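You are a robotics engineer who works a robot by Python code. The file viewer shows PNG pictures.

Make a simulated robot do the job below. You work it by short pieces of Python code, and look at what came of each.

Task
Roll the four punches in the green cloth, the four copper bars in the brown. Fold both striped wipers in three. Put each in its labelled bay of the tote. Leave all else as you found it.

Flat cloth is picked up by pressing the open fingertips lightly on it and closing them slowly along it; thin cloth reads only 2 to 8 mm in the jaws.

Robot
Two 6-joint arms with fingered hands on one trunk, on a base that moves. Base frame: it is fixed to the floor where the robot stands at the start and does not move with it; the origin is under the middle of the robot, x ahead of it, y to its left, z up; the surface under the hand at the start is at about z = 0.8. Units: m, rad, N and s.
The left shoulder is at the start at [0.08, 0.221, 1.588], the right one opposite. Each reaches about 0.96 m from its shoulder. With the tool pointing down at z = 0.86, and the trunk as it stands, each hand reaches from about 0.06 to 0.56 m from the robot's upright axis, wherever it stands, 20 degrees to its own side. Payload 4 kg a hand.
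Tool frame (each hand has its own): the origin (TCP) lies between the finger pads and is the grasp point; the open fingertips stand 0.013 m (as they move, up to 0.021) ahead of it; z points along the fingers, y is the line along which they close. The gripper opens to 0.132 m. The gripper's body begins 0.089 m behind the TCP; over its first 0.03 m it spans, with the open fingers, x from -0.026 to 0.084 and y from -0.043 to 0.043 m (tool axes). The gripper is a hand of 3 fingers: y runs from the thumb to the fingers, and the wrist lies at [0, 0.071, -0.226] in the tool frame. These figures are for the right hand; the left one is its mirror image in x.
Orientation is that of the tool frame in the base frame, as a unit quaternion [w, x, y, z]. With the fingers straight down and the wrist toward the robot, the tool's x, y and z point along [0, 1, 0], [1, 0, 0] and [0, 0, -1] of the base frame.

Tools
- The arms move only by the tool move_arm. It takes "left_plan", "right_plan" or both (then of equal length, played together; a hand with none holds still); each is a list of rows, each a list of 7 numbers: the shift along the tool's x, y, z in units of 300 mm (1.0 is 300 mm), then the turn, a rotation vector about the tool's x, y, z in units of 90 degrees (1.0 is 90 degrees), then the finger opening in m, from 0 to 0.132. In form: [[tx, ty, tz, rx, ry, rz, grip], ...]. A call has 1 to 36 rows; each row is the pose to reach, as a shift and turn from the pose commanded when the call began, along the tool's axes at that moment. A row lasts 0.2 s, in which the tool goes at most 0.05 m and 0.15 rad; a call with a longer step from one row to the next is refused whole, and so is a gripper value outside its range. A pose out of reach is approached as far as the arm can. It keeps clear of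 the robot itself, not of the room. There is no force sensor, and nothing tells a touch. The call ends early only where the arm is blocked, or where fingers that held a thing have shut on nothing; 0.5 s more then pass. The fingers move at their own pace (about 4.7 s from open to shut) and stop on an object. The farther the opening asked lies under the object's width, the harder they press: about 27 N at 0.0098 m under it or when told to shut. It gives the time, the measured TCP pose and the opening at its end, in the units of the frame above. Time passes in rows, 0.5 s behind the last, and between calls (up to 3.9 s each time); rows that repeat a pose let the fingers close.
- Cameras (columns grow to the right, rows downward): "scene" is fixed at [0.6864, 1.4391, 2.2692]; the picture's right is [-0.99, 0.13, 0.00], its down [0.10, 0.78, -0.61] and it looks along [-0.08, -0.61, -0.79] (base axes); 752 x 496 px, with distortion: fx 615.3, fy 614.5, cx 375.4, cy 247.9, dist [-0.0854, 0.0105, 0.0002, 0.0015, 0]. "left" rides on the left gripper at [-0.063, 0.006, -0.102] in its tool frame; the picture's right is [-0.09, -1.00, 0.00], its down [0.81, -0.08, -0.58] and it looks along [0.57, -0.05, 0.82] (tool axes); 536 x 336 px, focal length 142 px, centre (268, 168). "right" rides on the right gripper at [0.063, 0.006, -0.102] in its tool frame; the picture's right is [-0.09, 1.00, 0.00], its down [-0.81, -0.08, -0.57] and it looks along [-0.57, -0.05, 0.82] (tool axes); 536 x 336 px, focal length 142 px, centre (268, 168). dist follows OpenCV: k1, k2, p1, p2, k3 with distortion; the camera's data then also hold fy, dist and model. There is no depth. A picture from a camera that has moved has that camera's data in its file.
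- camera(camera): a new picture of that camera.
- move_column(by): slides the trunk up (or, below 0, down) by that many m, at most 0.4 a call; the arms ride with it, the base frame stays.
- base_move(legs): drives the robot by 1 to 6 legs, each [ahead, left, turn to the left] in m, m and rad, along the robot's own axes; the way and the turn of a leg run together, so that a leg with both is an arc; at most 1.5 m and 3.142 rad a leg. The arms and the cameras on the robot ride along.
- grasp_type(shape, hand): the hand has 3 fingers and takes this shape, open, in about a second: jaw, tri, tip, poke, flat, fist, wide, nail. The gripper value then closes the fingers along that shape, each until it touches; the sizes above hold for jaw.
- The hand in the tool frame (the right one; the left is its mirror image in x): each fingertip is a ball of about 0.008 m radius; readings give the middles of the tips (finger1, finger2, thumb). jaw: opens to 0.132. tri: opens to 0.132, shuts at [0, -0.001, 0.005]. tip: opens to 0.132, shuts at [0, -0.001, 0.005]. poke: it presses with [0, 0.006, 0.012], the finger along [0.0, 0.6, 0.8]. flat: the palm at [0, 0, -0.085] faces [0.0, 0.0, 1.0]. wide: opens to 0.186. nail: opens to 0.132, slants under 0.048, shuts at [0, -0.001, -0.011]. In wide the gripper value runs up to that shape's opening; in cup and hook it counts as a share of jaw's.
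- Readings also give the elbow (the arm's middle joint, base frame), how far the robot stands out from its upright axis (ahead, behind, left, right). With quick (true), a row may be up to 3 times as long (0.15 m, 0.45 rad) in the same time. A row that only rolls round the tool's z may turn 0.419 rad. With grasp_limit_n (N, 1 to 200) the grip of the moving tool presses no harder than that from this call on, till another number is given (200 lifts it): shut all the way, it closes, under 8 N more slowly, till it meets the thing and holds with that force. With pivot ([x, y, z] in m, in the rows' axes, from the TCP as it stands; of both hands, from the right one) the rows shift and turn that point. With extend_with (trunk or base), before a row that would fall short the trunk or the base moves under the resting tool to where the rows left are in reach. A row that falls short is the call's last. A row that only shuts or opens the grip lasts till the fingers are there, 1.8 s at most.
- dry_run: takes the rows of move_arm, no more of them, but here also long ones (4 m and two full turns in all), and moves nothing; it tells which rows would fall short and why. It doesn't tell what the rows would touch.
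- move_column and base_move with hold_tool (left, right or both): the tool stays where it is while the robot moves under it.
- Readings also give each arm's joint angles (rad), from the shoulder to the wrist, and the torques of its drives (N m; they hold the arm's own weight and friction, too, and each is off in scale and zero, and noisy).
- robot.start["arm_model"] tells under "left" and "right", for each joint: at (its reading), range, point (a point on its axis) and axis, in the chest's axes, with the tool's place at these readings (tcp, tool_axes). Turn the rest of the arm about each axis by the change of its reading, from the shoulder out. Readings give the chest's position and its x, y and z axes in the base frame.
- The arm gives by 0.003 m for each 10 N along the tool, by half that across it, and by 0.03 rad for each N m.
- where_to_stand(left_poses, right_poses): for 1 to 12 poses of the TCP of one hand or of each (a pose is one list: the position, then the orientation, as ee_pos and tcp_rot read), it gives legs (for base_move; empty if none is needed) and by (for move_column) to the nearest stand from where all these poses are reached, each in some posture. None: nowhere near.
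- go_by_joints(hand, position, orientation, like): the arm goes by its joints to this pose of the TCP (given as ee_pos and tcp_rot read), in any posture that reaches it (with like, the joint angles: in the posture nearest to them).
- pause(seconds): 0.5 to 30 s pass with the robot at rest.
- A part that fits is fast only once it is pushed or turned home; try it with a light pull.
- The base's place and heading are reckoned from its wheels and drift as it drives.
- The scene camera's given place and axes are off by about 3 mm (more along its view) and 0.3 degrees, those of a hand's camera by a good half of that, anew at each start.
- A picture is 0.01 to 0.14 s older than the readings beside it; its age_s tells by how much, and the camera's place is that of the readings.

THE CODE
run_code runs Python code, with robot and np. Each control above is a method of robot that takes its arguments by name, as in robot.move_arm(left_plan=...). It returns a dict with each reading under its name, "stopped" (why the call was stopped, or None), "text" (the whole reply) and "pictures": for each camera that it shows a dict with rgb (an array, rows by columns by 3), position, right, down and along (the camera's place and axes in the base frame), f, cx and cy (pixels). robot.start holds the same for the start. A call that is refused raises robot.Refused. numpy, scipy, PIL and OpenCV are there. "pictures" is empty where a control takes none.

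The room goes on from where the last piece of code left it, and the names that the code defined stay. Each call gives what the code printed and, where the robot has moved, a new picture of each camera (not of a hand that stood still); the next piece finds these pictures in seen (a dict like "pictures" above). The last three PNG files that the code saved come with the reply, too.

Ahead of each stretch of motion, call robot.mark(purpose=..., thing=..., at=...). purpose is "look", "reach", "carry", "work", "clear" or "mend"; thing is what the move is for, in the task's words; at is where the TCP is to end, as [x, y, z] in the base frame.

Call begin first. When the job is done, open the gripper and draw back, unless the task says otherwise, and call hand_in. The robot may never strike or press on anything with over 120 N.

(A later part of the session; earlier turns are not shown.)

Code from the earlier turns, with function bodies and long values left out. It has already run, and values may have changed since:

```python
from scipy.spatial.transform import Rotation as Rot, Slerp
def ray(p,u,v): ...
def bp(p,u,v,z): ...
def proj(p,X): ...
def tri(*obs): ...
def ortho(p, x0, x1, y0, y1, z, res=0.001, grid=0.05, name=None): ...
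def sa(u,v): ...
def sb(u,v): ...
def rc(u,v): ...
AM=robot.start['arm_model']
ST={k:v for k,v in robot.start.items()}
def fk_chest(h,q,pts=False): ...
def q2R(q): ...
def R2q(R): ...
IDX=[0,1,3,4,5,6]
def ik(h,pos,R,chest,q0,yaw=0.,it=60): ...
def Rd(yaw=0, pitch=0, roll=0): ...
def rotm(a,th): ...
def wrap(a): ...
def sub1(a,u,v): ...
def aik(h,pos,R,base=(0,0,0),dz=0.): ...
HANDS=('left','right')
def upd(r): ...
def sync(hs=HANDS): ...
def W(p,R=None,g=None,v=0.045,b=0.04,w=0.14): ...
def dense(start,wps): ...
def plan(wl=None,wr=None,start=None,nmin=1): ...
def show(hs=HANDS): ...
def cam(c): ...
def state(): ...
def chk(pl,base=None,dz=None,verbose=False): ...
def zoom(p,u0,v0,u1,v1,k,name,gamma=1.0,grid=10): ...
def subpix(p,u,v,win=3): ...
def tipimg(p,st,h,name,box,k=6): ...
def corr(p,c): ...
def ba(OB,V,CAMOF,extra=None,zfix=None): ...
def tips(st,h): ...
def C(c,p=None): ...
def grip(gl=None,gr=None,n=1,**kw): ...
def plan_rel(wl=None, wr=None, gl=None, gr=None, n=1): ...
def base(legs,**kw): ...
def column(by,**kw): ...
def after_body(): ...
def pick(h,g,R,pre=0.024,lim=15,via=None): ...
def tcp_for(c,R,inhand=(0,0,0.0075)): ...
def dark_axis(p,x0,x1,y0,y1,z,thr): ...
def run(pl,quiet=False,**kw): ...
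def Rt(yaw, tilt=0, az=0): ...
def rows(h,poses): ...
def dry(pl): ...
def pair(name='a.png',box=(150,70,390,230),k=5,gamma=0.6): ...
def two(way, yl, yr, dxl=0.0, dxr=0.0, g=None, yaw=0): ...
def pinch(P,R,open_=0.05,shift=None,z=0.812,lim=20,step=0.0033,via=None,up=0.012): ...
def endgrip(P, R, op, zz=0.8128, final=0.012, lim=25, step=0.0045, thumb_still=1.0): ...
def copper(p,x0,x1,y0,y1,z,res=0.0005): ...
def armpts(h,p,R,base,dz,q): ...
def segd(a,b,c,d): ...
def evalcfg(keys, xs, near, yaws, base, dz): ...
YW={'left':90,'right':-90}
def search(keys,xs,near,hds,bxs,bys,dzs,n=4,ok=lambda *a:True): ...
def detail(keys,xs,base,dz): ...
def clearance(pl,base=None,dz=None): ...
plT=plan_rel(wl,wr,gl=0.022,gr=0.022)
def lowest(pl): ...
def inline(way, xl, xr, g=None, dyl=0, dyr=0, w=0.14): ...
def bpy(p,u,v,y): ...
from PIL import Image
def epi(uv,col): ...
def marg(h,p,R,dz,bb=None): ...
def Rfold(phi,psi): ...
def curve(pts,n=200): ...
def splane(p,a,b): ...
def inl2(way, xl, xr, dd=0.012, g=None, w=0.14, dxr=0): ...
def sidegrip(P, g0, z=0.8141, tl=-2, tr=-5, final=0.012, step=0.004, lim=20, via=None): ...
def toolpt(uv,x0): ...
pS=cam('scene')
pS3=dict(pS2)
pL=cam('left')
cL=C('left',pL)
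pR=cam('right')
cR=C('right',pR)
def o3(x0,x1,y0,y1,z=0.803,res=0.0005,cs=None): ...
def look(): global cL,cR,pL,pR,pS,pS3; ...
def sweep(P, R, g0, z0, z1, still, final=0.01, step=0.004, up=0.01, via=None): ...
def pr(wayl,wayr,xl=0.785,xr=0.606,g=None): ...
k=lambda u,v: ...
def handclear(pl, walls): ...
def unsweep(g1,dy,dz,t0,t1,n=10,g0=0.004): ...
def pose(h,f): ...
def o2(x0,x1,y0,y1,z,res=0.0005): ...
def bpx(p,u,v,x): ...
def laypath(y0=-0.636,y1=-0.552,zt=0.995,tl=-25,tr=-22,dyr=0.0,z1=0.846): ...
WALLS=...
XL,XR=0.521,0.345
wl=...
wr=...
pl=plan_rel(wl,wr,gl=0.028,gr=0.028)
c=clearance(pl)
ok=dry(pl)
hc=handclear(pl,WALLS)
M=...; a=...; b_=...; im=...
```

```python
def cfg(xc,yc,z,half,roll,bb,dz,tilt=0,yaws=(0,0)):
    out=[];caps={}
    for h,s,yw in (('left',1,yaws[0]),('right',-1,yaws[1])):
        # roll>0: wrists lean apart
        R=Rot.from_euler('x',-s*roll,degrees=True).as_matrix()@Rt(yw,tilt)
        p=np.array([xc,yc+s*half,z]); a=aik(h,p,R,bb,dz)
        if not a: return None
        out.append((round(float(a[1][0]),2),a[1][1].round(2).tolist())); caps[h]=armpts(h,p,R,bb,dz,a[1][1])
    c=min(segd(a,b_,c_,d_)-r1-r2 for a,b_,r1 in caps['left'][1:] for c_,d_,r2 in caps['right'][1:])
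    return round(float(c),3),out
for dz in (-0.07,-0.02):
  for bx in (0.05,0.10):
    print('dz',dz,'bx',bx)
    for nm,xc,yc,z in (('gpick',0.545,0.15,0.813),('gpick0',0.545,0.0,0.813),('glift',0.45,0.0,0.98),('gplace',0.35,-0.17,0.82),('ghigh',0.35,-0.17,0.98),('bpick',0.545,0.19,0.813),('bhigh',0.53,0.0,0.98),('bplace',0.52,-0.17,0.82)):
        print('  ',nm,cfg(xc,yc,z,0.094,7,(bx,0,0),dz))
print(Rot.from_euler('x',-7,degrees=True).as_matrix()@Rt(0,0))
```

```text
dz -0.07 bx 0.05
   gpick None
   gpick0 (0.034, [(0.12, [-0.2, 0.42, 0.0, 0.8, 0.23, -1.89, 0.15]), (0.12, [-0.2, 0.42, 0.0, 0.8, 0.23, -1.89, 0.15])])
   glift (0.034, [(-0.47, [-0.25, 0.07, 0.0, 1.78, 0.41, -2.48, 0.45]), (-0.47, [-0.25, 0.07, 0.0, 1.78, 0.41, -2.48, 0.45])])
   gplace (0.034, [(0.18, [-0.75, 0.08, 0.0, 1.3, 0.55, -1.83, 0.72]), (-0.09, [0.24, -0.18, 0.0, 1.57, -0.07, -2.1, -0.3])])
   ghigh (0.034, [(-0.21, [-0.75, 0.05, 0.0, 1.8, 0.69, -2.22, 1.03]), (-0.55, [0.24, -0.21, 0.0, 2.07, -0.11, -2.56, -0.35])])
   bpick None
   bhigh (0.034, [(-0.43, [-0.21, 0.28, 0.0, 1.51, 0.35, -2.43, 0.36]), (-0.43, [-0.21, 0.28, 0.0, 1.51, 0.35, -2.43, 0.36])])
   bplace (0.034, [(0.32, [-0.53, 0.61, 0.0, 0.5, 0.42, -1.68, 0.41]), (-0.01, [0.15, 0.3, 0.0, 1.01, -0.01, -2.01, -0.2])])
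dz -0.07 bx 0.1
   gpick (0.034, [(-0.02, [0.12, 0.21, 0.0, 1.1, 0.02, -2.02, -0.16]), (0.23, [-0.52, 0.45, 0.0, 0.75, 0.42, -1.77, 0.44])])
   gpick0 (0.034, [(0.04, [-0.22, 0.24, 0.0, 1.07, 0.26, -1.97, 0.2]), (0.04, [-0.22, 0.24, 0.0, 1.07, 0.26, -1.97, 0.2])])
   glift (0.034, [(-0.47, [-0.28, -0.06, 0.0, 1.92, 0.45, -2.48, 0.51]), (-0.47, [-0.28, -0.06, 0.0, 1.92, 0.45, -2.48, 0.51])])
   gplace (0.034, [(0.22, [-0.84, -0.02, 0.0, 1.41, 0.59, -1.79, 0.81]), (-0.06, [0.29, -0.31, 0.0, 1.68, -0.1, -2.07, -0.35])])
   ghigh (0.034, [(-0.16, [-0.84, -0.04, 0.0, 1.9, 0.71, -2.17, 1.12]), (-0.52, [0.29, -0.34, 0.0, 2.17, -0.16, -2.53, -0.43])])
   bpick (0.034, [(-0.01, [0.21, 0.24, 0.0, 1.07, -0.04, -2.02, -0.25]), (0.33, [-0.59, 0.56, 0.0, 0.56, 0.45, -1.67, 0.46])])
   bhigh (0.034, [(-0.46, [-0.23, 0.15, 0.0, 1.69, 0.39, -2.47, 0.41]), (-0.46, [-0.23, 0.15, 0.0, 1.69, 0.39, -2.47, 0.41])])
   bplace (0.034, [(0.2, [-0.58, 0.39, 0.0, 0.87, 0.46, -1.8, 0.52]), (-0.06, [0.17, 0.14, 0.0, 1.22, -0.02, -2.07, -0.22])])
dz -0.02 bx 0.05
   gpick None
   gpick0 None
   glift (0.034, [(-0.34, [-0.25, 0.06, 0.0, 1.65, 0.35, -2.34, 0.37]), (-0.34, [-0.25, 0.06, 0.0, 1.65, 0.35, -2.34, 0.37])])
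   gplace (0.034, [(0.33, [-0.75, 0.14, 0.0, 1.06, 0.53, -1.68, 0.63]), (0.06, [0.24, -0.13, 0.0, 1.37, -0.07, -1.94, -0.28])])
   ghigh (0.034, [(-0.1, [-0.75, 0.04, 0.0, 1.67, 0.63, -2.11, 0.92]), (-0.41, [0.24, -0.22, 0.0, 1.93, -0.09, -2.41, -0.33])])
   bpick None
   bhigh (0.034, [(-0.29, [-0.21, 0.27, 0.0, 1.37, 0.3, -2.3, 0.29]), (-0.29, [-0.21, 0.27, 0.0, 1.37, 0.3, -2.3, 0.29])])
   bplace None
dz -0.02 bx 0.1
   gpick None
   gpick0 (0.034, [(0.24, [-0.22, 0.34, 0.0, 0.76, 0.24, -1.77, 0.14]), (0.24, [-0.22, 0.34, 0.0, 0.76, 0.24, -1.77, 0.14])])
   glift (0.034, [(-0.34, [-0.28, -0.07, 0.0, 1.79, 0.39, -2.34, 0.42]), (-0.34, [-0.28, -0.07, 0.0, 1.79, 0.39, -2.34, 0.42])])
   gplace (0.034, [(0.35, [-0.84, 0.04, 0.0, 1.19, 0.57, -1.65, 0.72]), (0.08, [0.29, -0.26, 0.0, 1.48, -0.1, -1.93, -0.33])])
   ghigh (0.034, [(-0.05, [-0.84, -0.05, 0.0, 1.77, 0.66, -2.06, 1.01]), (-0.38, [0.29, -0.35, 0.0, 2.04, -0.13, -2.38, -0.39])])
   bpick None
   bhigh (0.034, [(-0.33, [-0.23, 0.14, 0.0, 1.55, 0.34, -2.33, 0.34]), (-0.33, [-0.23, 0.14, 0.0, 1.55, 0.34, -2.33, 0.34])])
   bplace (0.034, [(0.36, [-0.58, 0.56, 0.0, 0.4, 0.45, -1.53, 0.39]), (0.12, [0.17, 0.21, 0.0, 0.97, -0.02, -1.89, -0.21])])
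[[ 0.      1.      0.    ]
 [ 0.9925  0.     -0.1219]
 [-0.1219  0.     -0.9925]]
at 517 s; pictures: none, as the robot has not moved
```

```python
for dz in (-0.07,-0.14):
  for bx in (-0.035,0.02,0.075):
    print('dz',dz,'bx',bx)
    for nm,xc,yc,z,t in (('gpick',0.545,0.0,0.813,0),('gpick+3',0.545,0.03,0.813,0),('glift',0.45,0.0,0.98,0),('gplace',0.35,0,0.82,0),('ghigh',0.33,0,0.98,0),('bhigh',0.50,0.0,0.98,0),('bplace',0.52,0,0.82,0)):
        print('  ',nm,cfg(xc,yc,z,0.094,0,(bx,0,0),dz,t,(-180,180)))
```

```text
dz -0.07 bx -0.035
   gpick (0.092, [(0.33, [-0.29, 0.24, 0.0, 1.07, -0.3, -0.66, -2.68]), (0.32, [-0.29, 0.24, 0.0, 1.07, -0.3, -0.66, -2.68])])
   gpick+3 (0.092, [(0.22, [-0.22, 0.22, 0.0, 1.1, -0.24, -0.65, -2.78]), (0.43, [-0.35, 0.27, 0.0, 1.03, -0.37, -0.67, -2.58])])
   glift (0.092, [(0.23, [-0.36, -0.05, 0.0, 1.92, -0.25, -1.21, -2.77]), (0.23, [-0.36, -0.05, 0.0, 1.92, -0.25, -1.21, -2.77])])
   gplace (0.092, [(0.57, [-0.5, -0.27, 0.0, 1.65, -0.44, -0.8, -2.43]), (0.57, [-0.5, -0.27, 0.0, 1.65, -0.44, -0.8, -2.43])])
   ghigh (0.092, [(0.38, [-0.53, -0.34, 0.0, 2.18, -0.35, -1.23, -2.59]), (0.38, [-0.53, -0.34, 0.0, 2.18, -0.35, -1.23, -2.59])])
   bhigh (0.092, [(0.19, [-0.32, 0.07, 0.0, 1.78, -0.22, -1.19, -2.81]), (0.19, [-0.32, 0.07, 0.0, 1.78, -0.22, -1.19, -2.81])])
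   bplace (0.092, [(0.33, [-0.3, 0.16, 0.0, 1.2, -0.3, -0.71, -2.68]), (0.33, [-0.3, 0.16, 0.0, 1.2, -0.3, -0.71, -2.68])])
dz -0.07 bx 0.02
   gpick (0.092, [(0.36, [-0.33, 0.08, 0.0, 1.28, -0.32, -0.72, -2.64]), (0.36, [-0.33, 0.08, 0.0, 1.28, -0.32, -0.72, -2.64])])
   gpick+3 (0.092, [(0.25, [-0.25, 0.06, 0.0, 1.31, -0.25, -0.7, -2.75]), (0.46, [-0.4, 0.11, 0.0, 1.24, -0.38, -0.73, -2.54])])
   glift (0.092, [(0.29, [-0.43, -0.18, 0.0, 2.05, -0.29, -1.23, -2.71]), (0.29, [-0.43, -0.18, 0.0, 2.05, -0.29, -1.23, -2.71])])
   gplace (0.092, [(0.73, [-0.62, -0.39, 0.0, 1.74, -0.53, -0.83, -2.27]), (0.73, [-0.62, -0.39, 0.0, 1.74, -0.53, -0.83, -2.27])])
   ghigh (0.092, [(0.29, [-0.67, -0.48, 0.0, 2.27, -0.44, -1.24, -2.45]), (0.3, [-0.67, -0.48, 0.0, 2.27, -0.44, -1.24, -2.45])])
   bhigh (0.092, [(0.24, [-0.37, -0.06, 0.0, 1.93, -0.25, -1.22, -2.77]), (0.24, [-0.37, -0.06, 0.0, 1.93, -0.25, -1.22, -2.77])])
   bplace (0.092, [(0.37, [-0.35, 0.01, 0.0, 1.38, -0.33, -0.75, -2.63]), (0.37, [-0.35, 0.01, 0.0, 1.39, -0.33, -0.75, -2.63])])
dz -0.07 bx 0.075
   gpick (0.092, [(0.42, [-0.38, -0.06, 0.0, 1.44, -0.36, -0.75, -2.58]), (0.42, [-0.38, -0.06, 0.0, 1.44, -0.36, -0.75, -2.58])])
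   gpick+3 (0.092, [(0.3, [-0.29, -0.09, 0.0, 1.47, -0.29, -0.72, -2.7]), (0.53, [-0.46, -0.03, 0.0, 1.41, -0.42, -0.78, -2.48])])
   glift (0.092, [(0.39, [-0.51, -0.32, 0.0, 2.16, -0.34, -1.23, -2.62]), (0.39, [-0.51, -0.32, 0.0, 2.16, -0.34, -1.23, -2.62])])
   gplace (0.092, [(0.66, [-0.8, -0.49, 0.0, 1.81, -0.63, -0.89, -2.05]), (0.66, [-0.8, -0.49, 0.0, 1.81, -0.63, -0.89, -2.05])])
   ghigh (0.092, [(0.23, [-0.88, -0.6, 0.0, 2.34, -0.54, -1.29, -2.23]), (0.23, [-0.88, -0.6, 0.0, 2.33, -0.54, -1.29, -2.23])])
   bhigh (0.092, [(0.3, [-0.43, -0.2, 0.0, 2.06, -0.29, -1.23, -2.7]), (0.3, [-0.43, -0.2, 0.0, 2.06, -0.29, -1.23, -2.7])])
   bplace (0.092, [(0.45, [-0.41, -0.13, 0.0, 1.53, -0.37, -0.78, -2.55]), (0.45, [-0.41, -0.13, 0.0, 1.53, -0.37, -0.78, -2.55])])
dz -0.14 bx -0.035
   gpick (0.092, [(0.24, [-0.29, 0.19, 0.0, 1.36, -0.24, -0.88, -2.77]), (0.24, [-0.29, 0.19, 0.0, 1.36, -0.24, -0.88, -2.77])])
   gpick+3 (0.092, [(0.15, [-0.22, 0.17, 0.0, 1.38, -0.19, -0.87, -2.85]), (0.32, [-0.35, 0.21, 0.0, 1.32, -0.29, -0.89, -2.68])])
   glift (0.092, [(0.18, [-0.36, 0.01, 0.0, 2.07, -0.23, -1.42, -2.82]), (0.18, [-0.36, 0.01, 0.0, 2.07, -0.23, -1.42, -2.82])])
   gplace (0.092, [(0.47, [-0.5, -0.3, 0.0, 1.89, -0.38, -0.98, -2.53]), (0.47, [-0.5, -0.3, 0.0, 1.89, -0.38, -0.98, -2.53])])
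   ghigh (0.092, [(0.21, [-0.53, -0.29, 0.0, 2.35, -0.34, -1.45, -2.67]), (0.21, [-0.53, -0.29, 0.0, 2.35, -0.34, -1.45, -2.67])])
   bhigh (0.092, [(0.15, [-0.32, 0.12, 0.0, 1.93, -0.21, -1.39, -2.86]), (0.15, [-0.32, 0.12, 0.0, 1.93, -0.21, -1.39, -2.86])])
   bplace (0.092, [(0.25, [-0.3, 0.12, 0.0, 1.47, -0.24, -0.92, -2.76]), (0.25, [-0.3, 0.12, 0.0, 1.47, -0.24, -0.92, -2.76])])
dz -0.14 bx 0.02
   gpick (0.092, [(0.27, [-0.33, 0.04, 0.0, 1.54, -0.26, -0.92, -2.73]), (0.27, [-0.33, 0.04, 0.0, 1.54, -0.26, -0.92, -2.73])])
   gpick+3 (0.092, [(0.18, [-0.25, 0.02, 0.0, 1.56, -0.21, -0.91, -2.82]), (0.36, [-0.4, 0.07, 0.0, 1.5, -0.31, -0.94, -2.64])])
   glift (0.092, [(0.23, [-0.43, -0.13, 0.0, 2.21, -0.27, -1.44, -2.77]), (0.23, [-0.43, -0.13, 0.0, 2.21, -0.27, -1.44, -2.77])])
   gplace (0.092, [(0.59, [-0.62, -0.43, 0.0, 1.98, -0.46, -1.0, -2.39]), (0.59, [-0.62, -0.43, 0.0, 1.98, -0.46, -1.0, -2.39])])
   ghigh (0.092, [(0.12, [-0.67, -0.43, 0.0, 2.45, -0.41, -1.45, -2.54]), (0.12, [-0.67, -0.43, 0.0, 2.45, -0.42, -1.45, -2.54])])
   bhigh (0.092, [(0.18, [-0.37, -0.01, 0.0, 2.09, -0.24, -1.42, -2.82]), (0.18, [-0.37, -0.01, 0.0, 2.09, -0.24, -1.42, -2.82])])
   bplace (0.092, [(0.29, [-0.35, -0.02, 0.0, 1.63, -0.27, -0.96, -2.71]), (0.29, [-0.35, -0.03, 0.0, 1.63, -0.27, -0.96, -2.71])])
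dz -0.14 bx 0.075
   gpick (0.092, [(0.33, [-0.38, -0.1, 0.0, 1.69, -0.3, -0.95, -2.67]), (0.33, [-0.38, -0.1, 0.0, 1.69, -0.3, -0.95, -2.67])])
   gpick+3 (0.092, [(0.23, [-0.29, -0.12, 0.0, 1.71, -0.24, -0.92, -2.77]), (0.42, [-0.46, -0.07, 0.0, 1.65, -0.35, -0.97, -2.58])])
   glift (0.092, [(0.23, [-0.51, -0.26, 0.0, 2.33, -0.32, -1.45, -2.69]), (0.23, [-0.51, -0.26, 0.0, 2.33, -0.32, -1.44, -2.69])])
   gplace (0.092, [(0.52, [-0.8, -0.54, 0.0, 2.05, -0.56, -1.05, -2.17]), (0.52, [-0.8, -0.54, 0.0, 2.04, -0.56, -1.05, -2.17])])
   ghigh (0.092, [(0.04, [-0.88, -0.56, 0.0, 2.52, -0.52, -1.49, -2.34]), (0.04, [-0.88, -0.56, 0.0, 2.52, -0.52, -1.49, -2.34])])
   bhigh (0.092, [(0.24, [-0.43, -0.14, 0.0, 2.22, -0.28, -1.44, -2.76]), (0.24, [-0.43, -0.14, 0.0, 2.22, -0.28, -1.44, -2.76])])
   bplace (0.092, [(0.36, [-0.41, -0.16, 0.0, 1.77, -0.31, -0.97, -2.64]), (0.36, [-0.41, -0.16, 0.0, 1.77, -0.31, -0.97, -2.64])])
at 517 s; pictures: none, as the robot has not moved
```

```python
by=ST['robot x, y, heading'][1]
L=[(60,0.53,0.11,0.93,10),(30,0.54,0.15,0.95,22),(0,0.545,0.17,0.95,28),(-45,0.545,0.175,0.95,24),(-90,0.545,0.17,0.95,12),(-135,0.545,0.135,0.94,4),(-180,0.545,0.094,0.925,0)]
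Rw=[(-60,0.38,0.03,0.93,12),(-30,0.42,-0.03,0.95,26),(0,0.46,-0.09,0.95,32),(45,0.50,-0.135,0.95,26),(90,0.525,-0.15,0.95,12),(135,0.54,-0.13,0.94,4),(180,0.545,-0.094,0.925,0)]
gs=np.linspace(0.04,0.08,7)
wl=[W([x,by+y,z],Rt(yw,t),g,w=0.145) for (yw,x,y,z,t),g in zip(L,gs)]
wr=[W([x,by+y,z],Rt(yw,t),g,w=0.145) for (yw,x,y,z,t),g in zip(Rw,gs)]
pl=plan(wl,wr); chk(pl); c=clearance(pl); print(np.round(c,3)); lowest(pl); print(handclear(pl,WALLS)); ok=dry(pl)
b_,d_=state()
print('right elbow y min',min(armpts('right',p,R,b_,d_,aik('right',p,R,b_,d_)[1][1])[1][0][1] for p,R,g in pl['right']))
print([round(aik('left',p,R,b_,d_)[1][0],2) for p,R,g in pl['left']]);print([round(aik('right',p,R,b_,d_)[1][0],2) for p,R,g in pl['right']])
```

```text
left N 36 min margin 0.03 at 14 max joint step 0.15 end q [-0.3   0.18  0.    1.48 -0.22 -1.   -2.8 ]
right N 36 min margin 0.01 at 15 max joint step 0.17 end q [-0.28  0.17  0.    1.5  -0.22 -1.   -2.8 ]
arm-arm clearance min 0.042 at 1
[0.042 0.042 0.043 0.045 0.044 0.047 0.056 0.07  0.09  0.094 0.096 0.101 0.108 0.113 0.121 0.131 0.133 0.121 0.114 0.109 0.102 0.095 0.087 0.079 0.077 0.074
 0.072 0.07  0.069 0.07  0.074 0.079 0.083 0.088 0.091 0.092]
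left [0.882 0.897 0.913 0.921 0.926 0.924 0.922 0.923 0.925 0.928 0.932 0.934 0.931 0.927 0.924 0.92  0.916 0.913]
right [0.883 0.898 0.913 0.921 0.924 0.922 0.92  0.921 0.924 0.928 0.932 0.934 0.93  0.927 0.924 0.92  0.916 0.913]
[('left', (0.0299, 0, 1, -0.5035)), ('right', (0.0355, 0, 1, -0.5035))]
dry 36 ['every row is in reach']
right elbow y min -0.8265707710364896
[np.float64(0.52), np.float64(0.46), np.float64(0.38), np.float64(0.31), np.float64(0.25), np.float64(0.19), np.float64(0.14), np.float64(0.1), np.float64(0.08), np.float64(0.05), np.float64(0.04), np.float64(0.04), np.float64(0.04), np.float64(0.03), np.float64(0.03), np.float64(0.04), np.float64(0.06), np.float64(0.09), np.float64(0.12), np.float64(0.15), np.float64(0.19), np.float64(0.23), np.float64(0.28), np.float64(0.33), np.float64(0.4), np.float64(0.47), np.float64(0.53), np.float64(0.6), np.float64(0.67), np.float64(0.74), np.float64(0.81), np.float64(0.68), np.float64(0.53), np.float64(0.37), np.float64(0.26), np.float64(0.2)]
[np.float64(0.74), np.float64(0.68), np.float64(0.6), np.float64(0.52), np.float64(0.44), np.float64(0.37), np.float64(0.31), np.float64(0.25), np.float64(0.21), np.float64(0.15), np.float64(0.11), np.float64(0.09), np.float64(0.07), np.float64(0.04), np.float64(0.02), np.float64(0.01), np.float64(0.02), np.float64(0.05), np.float64(0.07), np.float64(0.1), np.float64(0.14), np.float64(0.18), np.float64(0.23), np.float64(0.28), np.float64(0.36), np.float64(0.43), np.float64(0.51), np.float64(0.58), np.float64(0.65), np.float64(0.72), np.float64(0.8), np.float64(0.68), np.float64(0.53), np.float64(0.37), np.float64(0.26), np.float64(0.2)]
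at 517 s; pictures: scene
```

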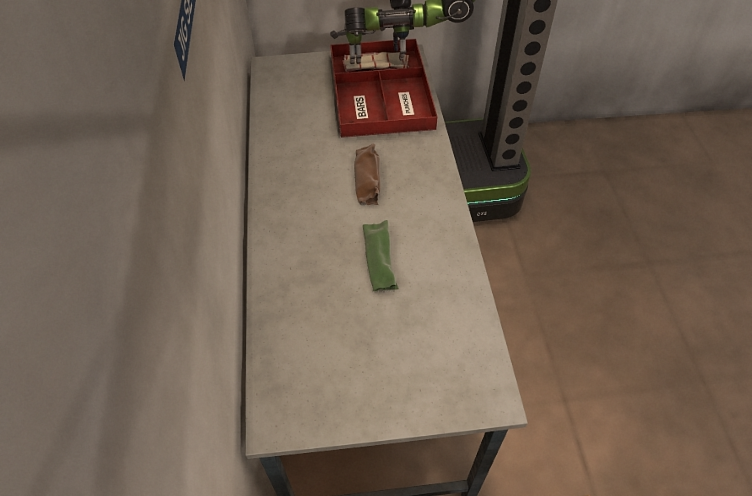

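```python
L=[(60,0.53,0.11,0.925,14),(30,0.545,0.15,0.94,30),(0,0.55,0.17,0.94,37),(-45,0.55,0.175,0.94,31),(-90,0.545,0.17,0.94,14),(-135,0.545,0.135,0.935,4),(-180,0.545,0.094,0.925,0)]
Rw=[(-60,0.38,0.03,0.925,14),(-30,0.425,-0.03,0.94,32),(0,0.465,-0.09,0.94,41),(45,0.505,-0.135,0.94,34),(90,0.525,-0.15,0.94,15),(135,0.54,-0.13,0.935,4),(180,0.545,-0.094,0.925,0)]
wl=[W([x,by+y,z],Rt(yw,t),g,w=0.145) for (yw,x,y,z,t),g in zip(L,gs)]
wr=[W([x,by+y,z],Rt(yw,t),g,w=0.145) for (yw,x,y,z,t),g in zip(Rw,gs)]
pl=plan(wl,wr); chk(pl); c=clearance(pl); lowest(pl); hc=handclear(pl,WALLS); print(hc); ok=dry(pl)
mm=min(aik(h,p,R,b_,d_)[1][0] for h in HANDS for p,R,g in pl[h]); print(mm)
if ok and min(c)>0.03 and mm>0.12:
    robot.mark(purpose='reach',thing='green roll with the punches',at=[0.545,0.44,0.925])
    run(pl); YW={'left':-180,'right':180}
    look(); pWL,pWR=cL,cR
    o2(0.26,0.62,-0.70,-0.48,0.825,res=0.0004)
    im=Image.open('o.png'); Image.fromarray((255*(np.array(im)/255.)**0.6).astype(np.uint8)).save('o.png')
    zoom(pS,320,20,440,90,10,'s.png',0.7)
```

```text
left N 37 min margin 0.20 at 15 max joint step 0.15 end q [-0.3   0.18  0.    1.48 -0.22 -1.   -2.8 ]
right N 37 min margin 0.19 at 16 max joint step 0.16 end q [-0.28  0.17  0.    1.5  -0.22 -1.   -2.8 ]
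arm-arm clearance min 0.041 at 1
left [0.881 0.893 0.906 0.911 0.914 0.912 0.908 0.909 0.911 0.915 0.919 0.924 0.922 0.92  0.919 0.918 0.915 0.913 0.912]
right [0.883 0.895 0.907 0.911 0.912 0.91  0.907 0.908 0.91  0.914 0.919 0.923 0.921 0.92  0.919 0.918 0.915 0.913 0.912]
[('left', (0.0293, 0, 1, -0.5035)), ('right', (0.0348, 0, 1, -0.5035))]
dry 37 ['every row is in reach']
0.1858287326685355
rows 37
left pos [0.5448, -0.5247, 0.9256] err mm [-0.2 -1.8  0.6] rot err [-0.1 -0.2  0.2] grip 0.0786 q [-0.297, 0.18, 0.0, 1.494, -0.222, -1.0, -2.796] tips [[-0.0118, 0.0477, 0.0048], [0.0115, 0.0473, 0.0052], [-0.0002, -0.0497, 0.0039]] tq [0.13, 12.43, -0.52, 6.9, -0.22, 0.3, 0.07]
right pos [0.545, -0.712, 0.9249] err mm [ 0.  -1.1 -0.1] rot err [-0.1 -0.2 -0.2] grip 0.0789 q [-0.281, 0.171, 0.0, 1.501, -0.223, -1.002, -2.798] tips [[0.0118, 0.0471, 0.0055], [-0.0119, 0.047, 0.0049], [-0.0001, -0.0487, 0.0036]] tq [1.49, 12.4, -3.15, 6.76, -0.56, 0.43, -0.09]
t 526.0 base [-0.0373, -0.6169, 0.004] chest [-0.0343, -0.6175, 1.5171] stopped None
at 526 s; pictures: scene, right, left, o.png, s.png
```

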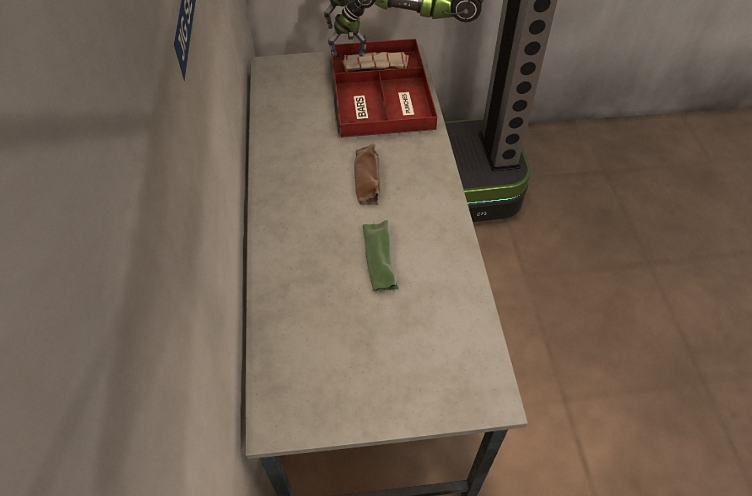

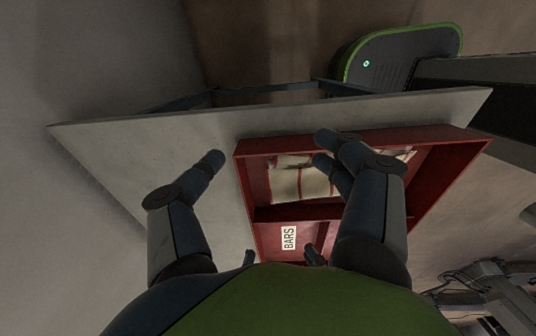

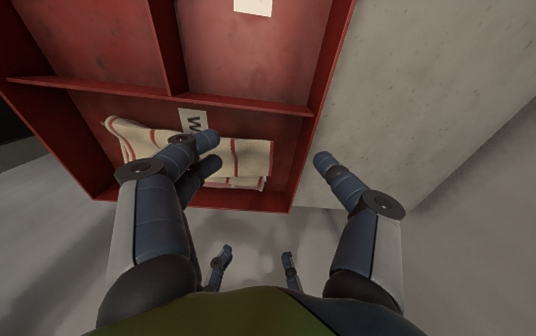

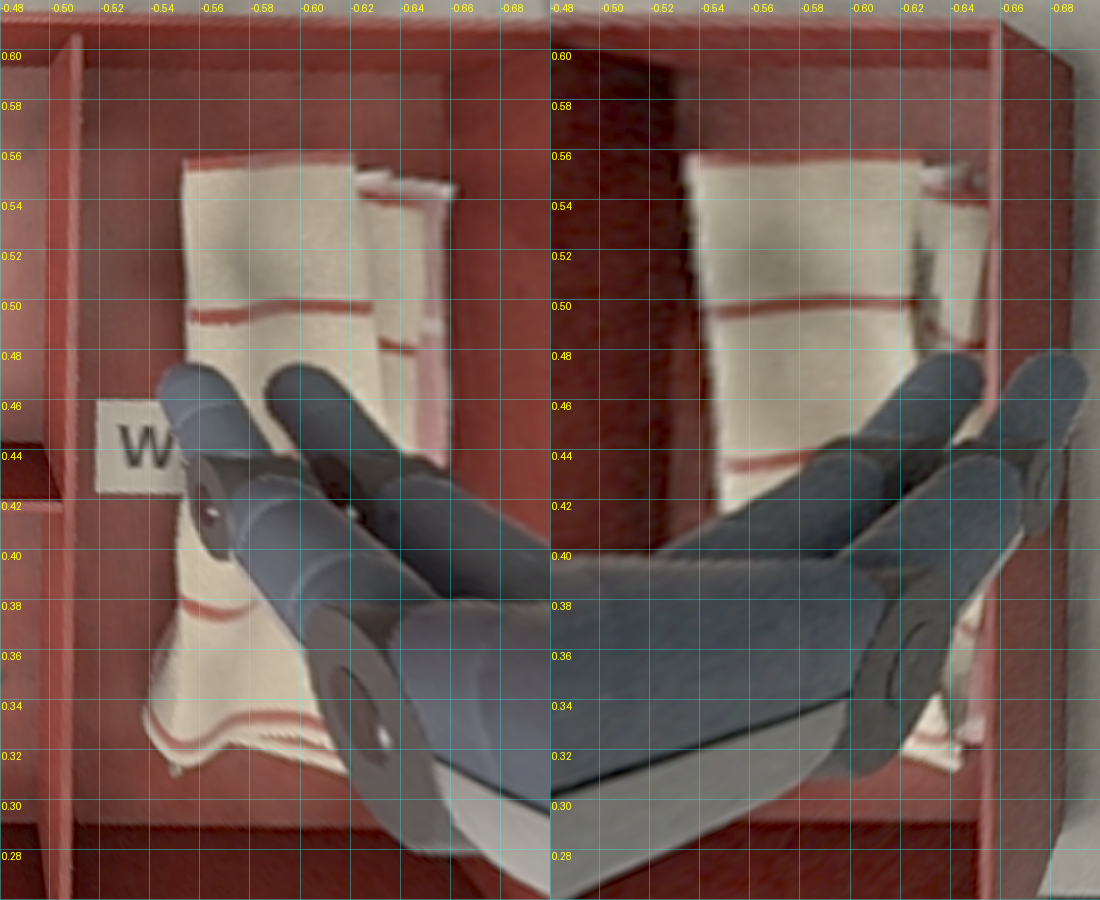

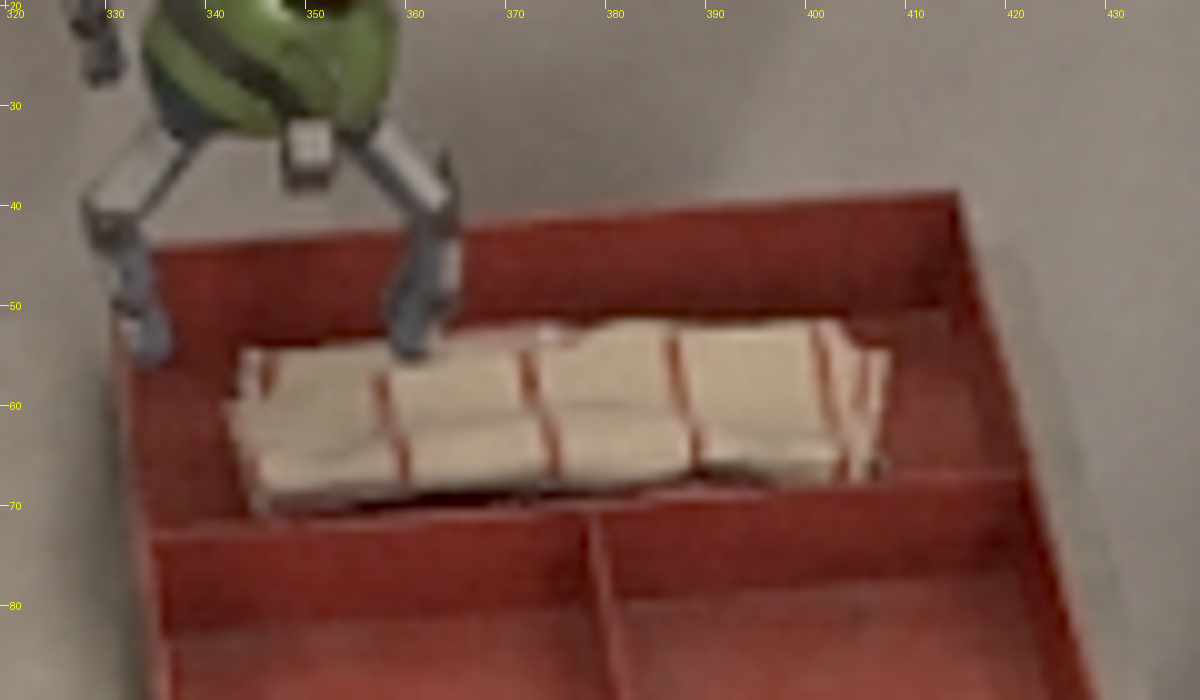

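```python
base([[0.012,0.95,0]])
look(); o3(0.46,0.64,0.18,0.52,0.812,res=0.0005)
im=Image.open('o.png'); w_=im.width//3
M=Image.new('RGB',(w_,im.height*3))
for i in range(3): M.paste(im.crop((i*w_,0,(i+1)*w_,im.height)),(0,i*im.height))
M=Image.fromarray((255*(np.array(M)/255.)**0.7).astype(np.uint8)); M=M.resize((int(M.width*1.5),int(M.height*1.5)),Image.LANCZOS); M.save('o.png')
pair('a.png',box=(190,70,350,270),k=5)
```

```text
stopped None
left pos [0.5554, 0.4323, 0.9255] err mm [0. 0. 0.] rot err [0. 0. 0.] grip 0.0786 q [-0.297, 0.182, 0.0, 1.492, -0.222, -1.002, -2.794] tips [[-0.0118, 0.0477, 0.0048], [0.0115, 0.0473, 0.0052], [-0.0002, -0.0497, 0.0039]] tq [0.22, 11.71, -0.74, 6.92, -0.33, 0.39, 0.15]
right pos [0.5555, 0.2447, 0.9247] err mm [0. 0. 0.] rot err [0. 0. 0.] grip 0.0789 q [-0.281, 0.171, 0.0, 1.501, -0.222, -1.002, -2.796] tips [[0.0118, 0.0471, 0.0055], [-0.0119, 0.047, 0.0049], [-0.0001, -0.0487, 0.0036]] tq [1.4, 12.41, -3.08, 7.23, -0.56, 0.38, -0.18]
t 531.2 base [-0.027, 0.3412, 0.003] chest [-0.0237, 0.3397, 1.5171] stopped None
at 531 s; pictures: scene, right, left, o.png, a.png
```

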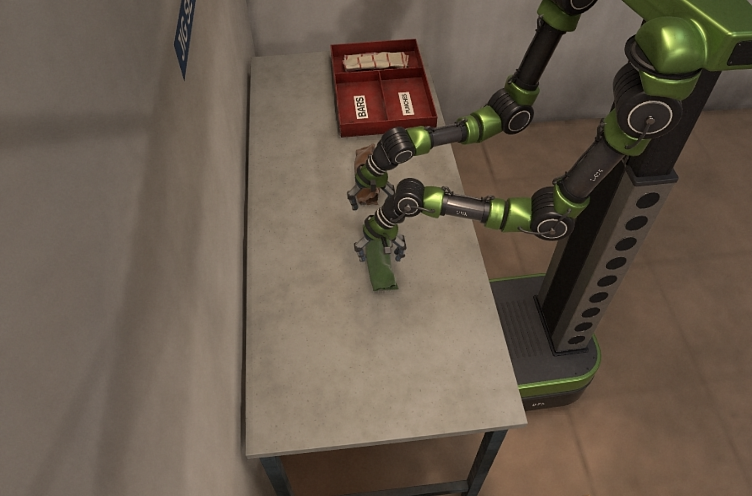

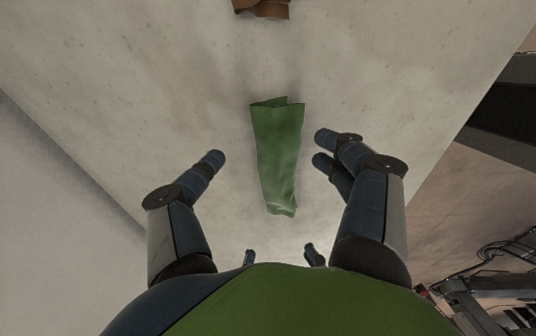

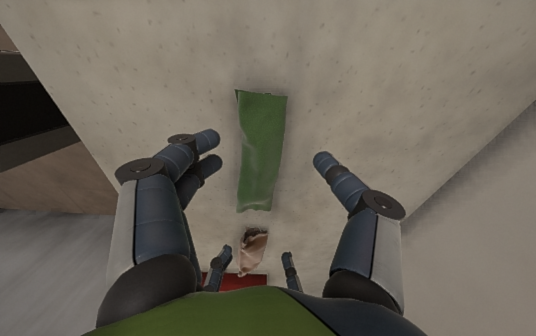

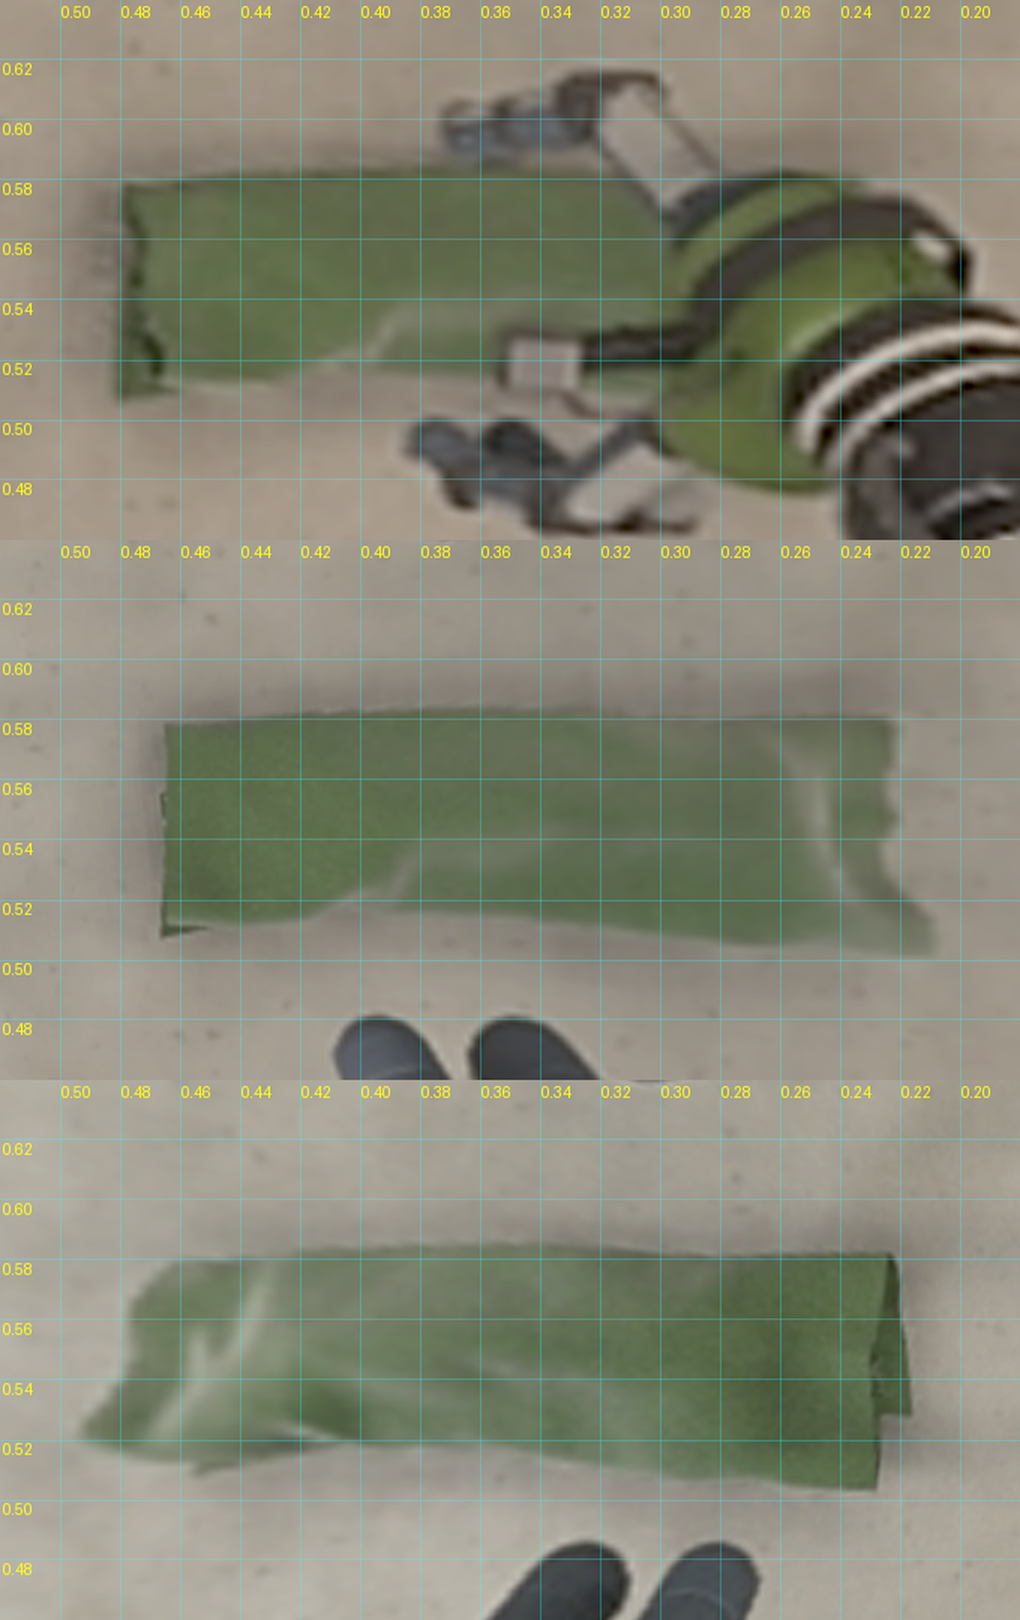

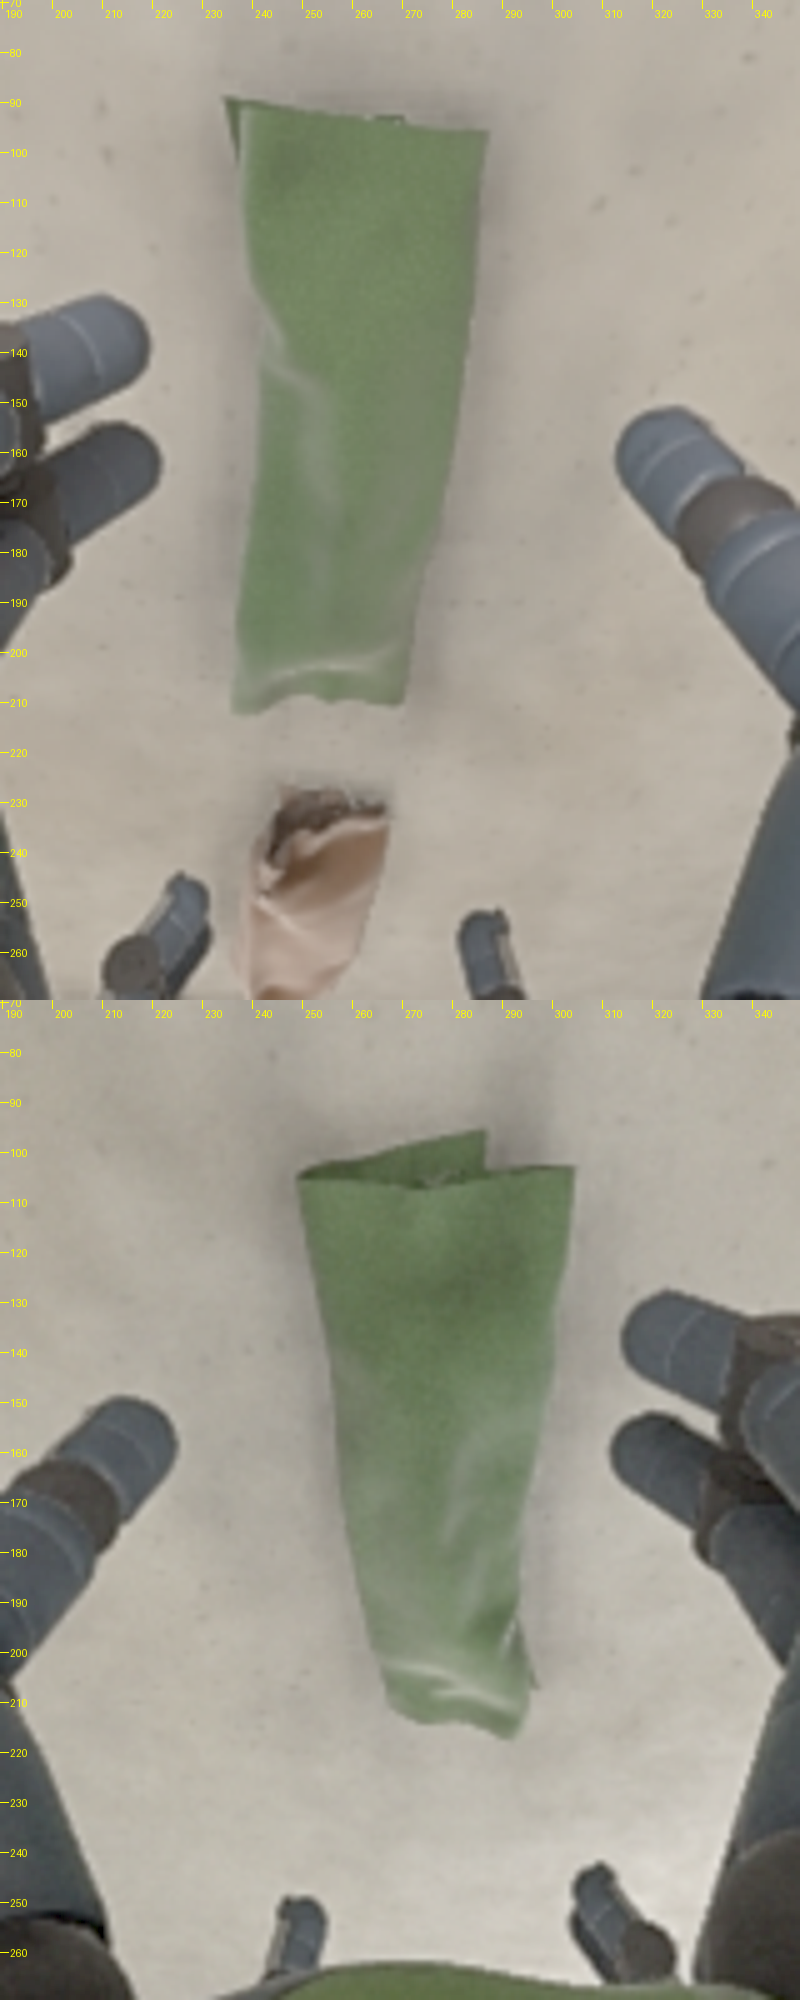

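```python
def ends(P,op,zz=0.8132,tilt=-0.5,final=0.014,step=0.005,still=0.0,up=0.03):
    # P[h]=(x,y) of the TCP; returns the way down and the closing stroke
    R={h:Rt(YW[h],tilt) for h in P}; T={h:np.array([*P[h],zz]) for h in P}
    w={h:[W(T[h]+[0,0,up],R[h],op[h],b=0.008,v=0.035),W(T[h],None,op[h],v=0.009)] for h in P}
    pl=plan(w['left'],w['right']); n=int(np.ceil((max(op.values())-final)/step)); cl={}
    for h in P:
        s=np.array([still*(op[h]-final)/2,0,0])
        cl[h]=[[T[h]+s*k/n,R[h],op[h]+(final-op[h])*k/n] for k in range(1,n+1)]+[[T[h]+s,R[h],0.0]]
    return pl,cl
pl,cl=ends({'left':(0.5455,0.4405),'right':(0.5435,0.2525)},{'left':0.078,'right':0.080})
chk(pl); ok=dry(pl)
robot.mark(purpose='reach',thing='green roll with the punches',at=[0.5455,0.4405,0.8132])
run(pl)
pair('a.png',box=(170,70,370,270),k=5)
```

```text
left N 7 min margin 0.22 at 0 max joint step 0.09 end q [-0.29  0.22  0.    1.11 -0.29 -0.68 -2.69]
right N 7 min margin 0.22 at 0 max joint step 0.09 end q [-0.3   0.21  0.    1.12 -0.3  -0.68 -2.67]
dry 7 ['every row is in reach']
rows 7
left pos [0.5457, 0.4417, 0.814] err mm [0.2 1.2 0.8] rot err [-0.  -0.2 -0. ] grip 0.078 q [-0.281, 0.213, 0.0, 1.119, -0.283, -0.675, -2.704] tips [[-0.0118, 0.0477, 0.0048], [0.012, 0.0473, 0.0054], [-0.0001, -0.0471, 0.004]] tq [1.2, 10.57, -0.58, 4.96, -0.4, 0.21, 0.0]
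right pos [0.5433, 0.2532, 0.8139] err mm [-0.2  0.7  0.7] rot err [ 0.1 -0.1 -0.2] grip 0.0792 q [-0.304, 0.211, 0.0, 1.121, -0.312, -0.688, -2.653] tips [[0.0118, 0.0471, 0.0055], [-0.0119, 0.047, 0.0049], [-0.0001, -0.0487, 0.0036]] tq [1.5, 11.41, -2.84, 5.32, -0.59, 0.08, -0.18]
t 534.0 base [-0.027, 0.3412, 0.003] chest [-0.0246, 0.3405, 1.5172] stopped None
at 534 s; pictures: scene, right, left, a.png
```

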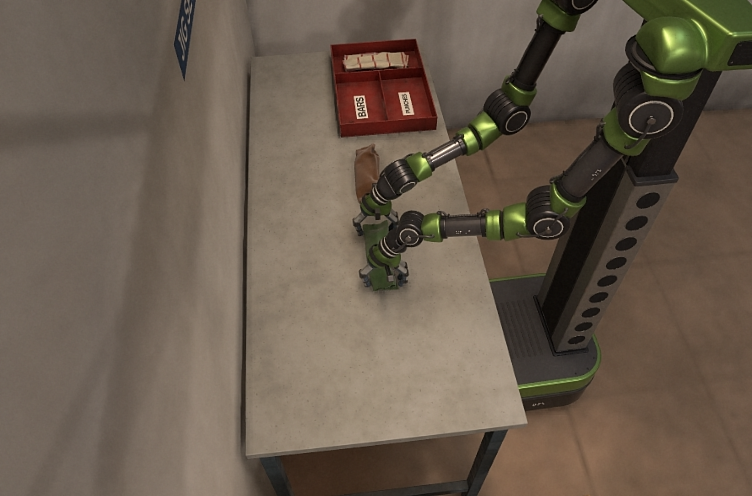

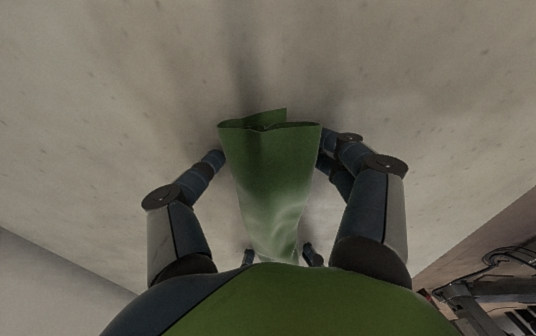

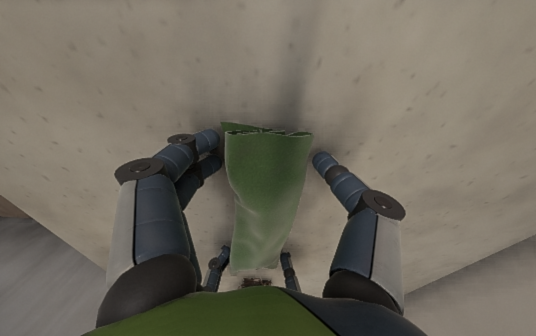

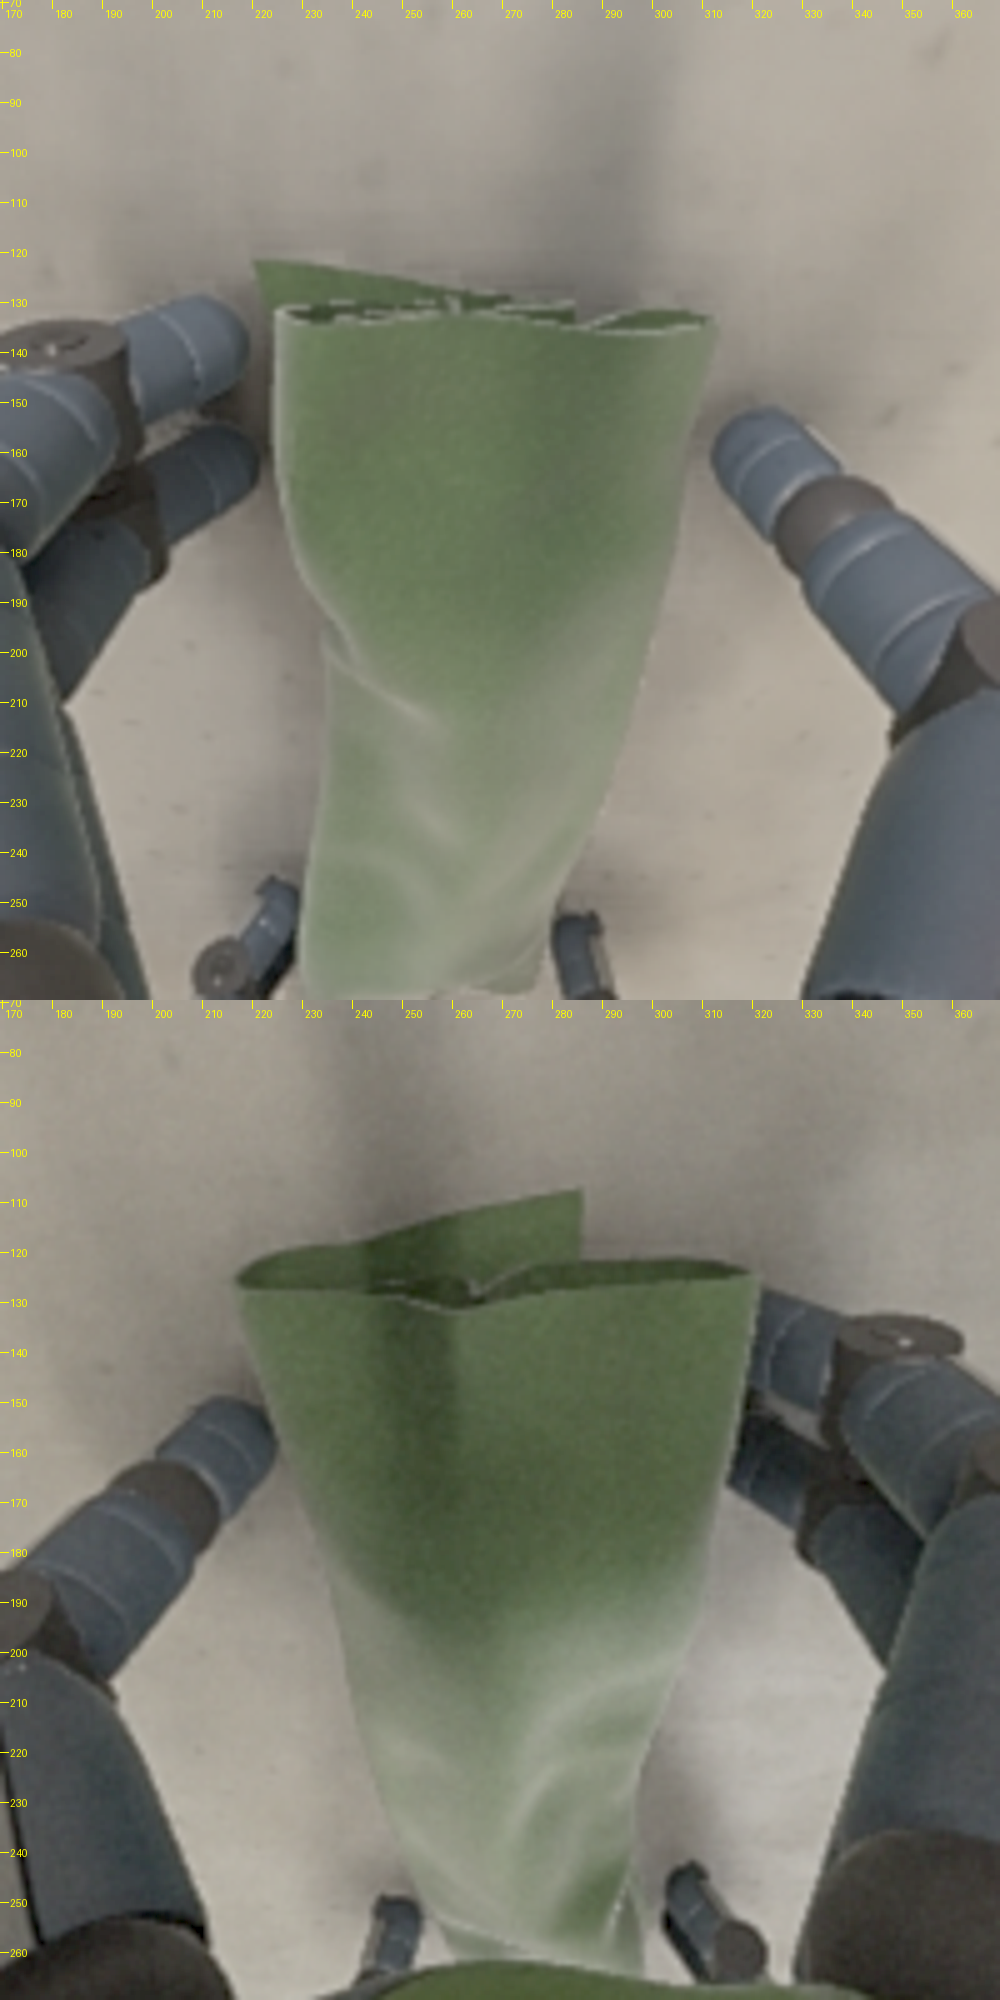

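```python
run(cl,grasp_limit_n=25)
pair('a.png',box=(170,70,370,270),k=5)
zoom(cam('scene'),340,200,430,310,8,'s.png',0.7)
```

```text
rows 15
left pos [0.5458, 0.4418, 0.8131] err mm [ 0.3  1.3 -0.1] rot err [-0.  -0.2 -0. ] grip 0.0126 q [-0.283, 0.215, 0.0, 1.115, -0.284, -0.677, -2.702] tips [[-0.0116, 0.009, 0.0028], [0.0118, 0.0087, 0.0038], [-0.0003, -0.0079, -0.0001]] tq [0.63, 10.82, -0.35, 5.02, -0.33, 0.17, 0.02]
right pos [0.5431, 0.2537, 0.8137] err mm [-0.4  1.2  0.5] rot err [ 0.  -0.2  0.3] grip 0.0138 q [-0.304, 0.209, 0.0, 1.122, -0.305, -0.686, -2.667] tips [[0.0119, 0.0088, 0.0019], [-0.0111, 0.009, 0.0027], [0.0008, -0.0084, 0.0]] tq [1.96, 11.93, -2.98, 5.76, -0.81, 0.16, -0.25]
t 540.5 base [-0.027, 0.3412, 0.003] chest [-0.0242, 0.3408, 1.5172] stopped None
at 540 s; pictures: scene, right, left, a.png, s.png
```

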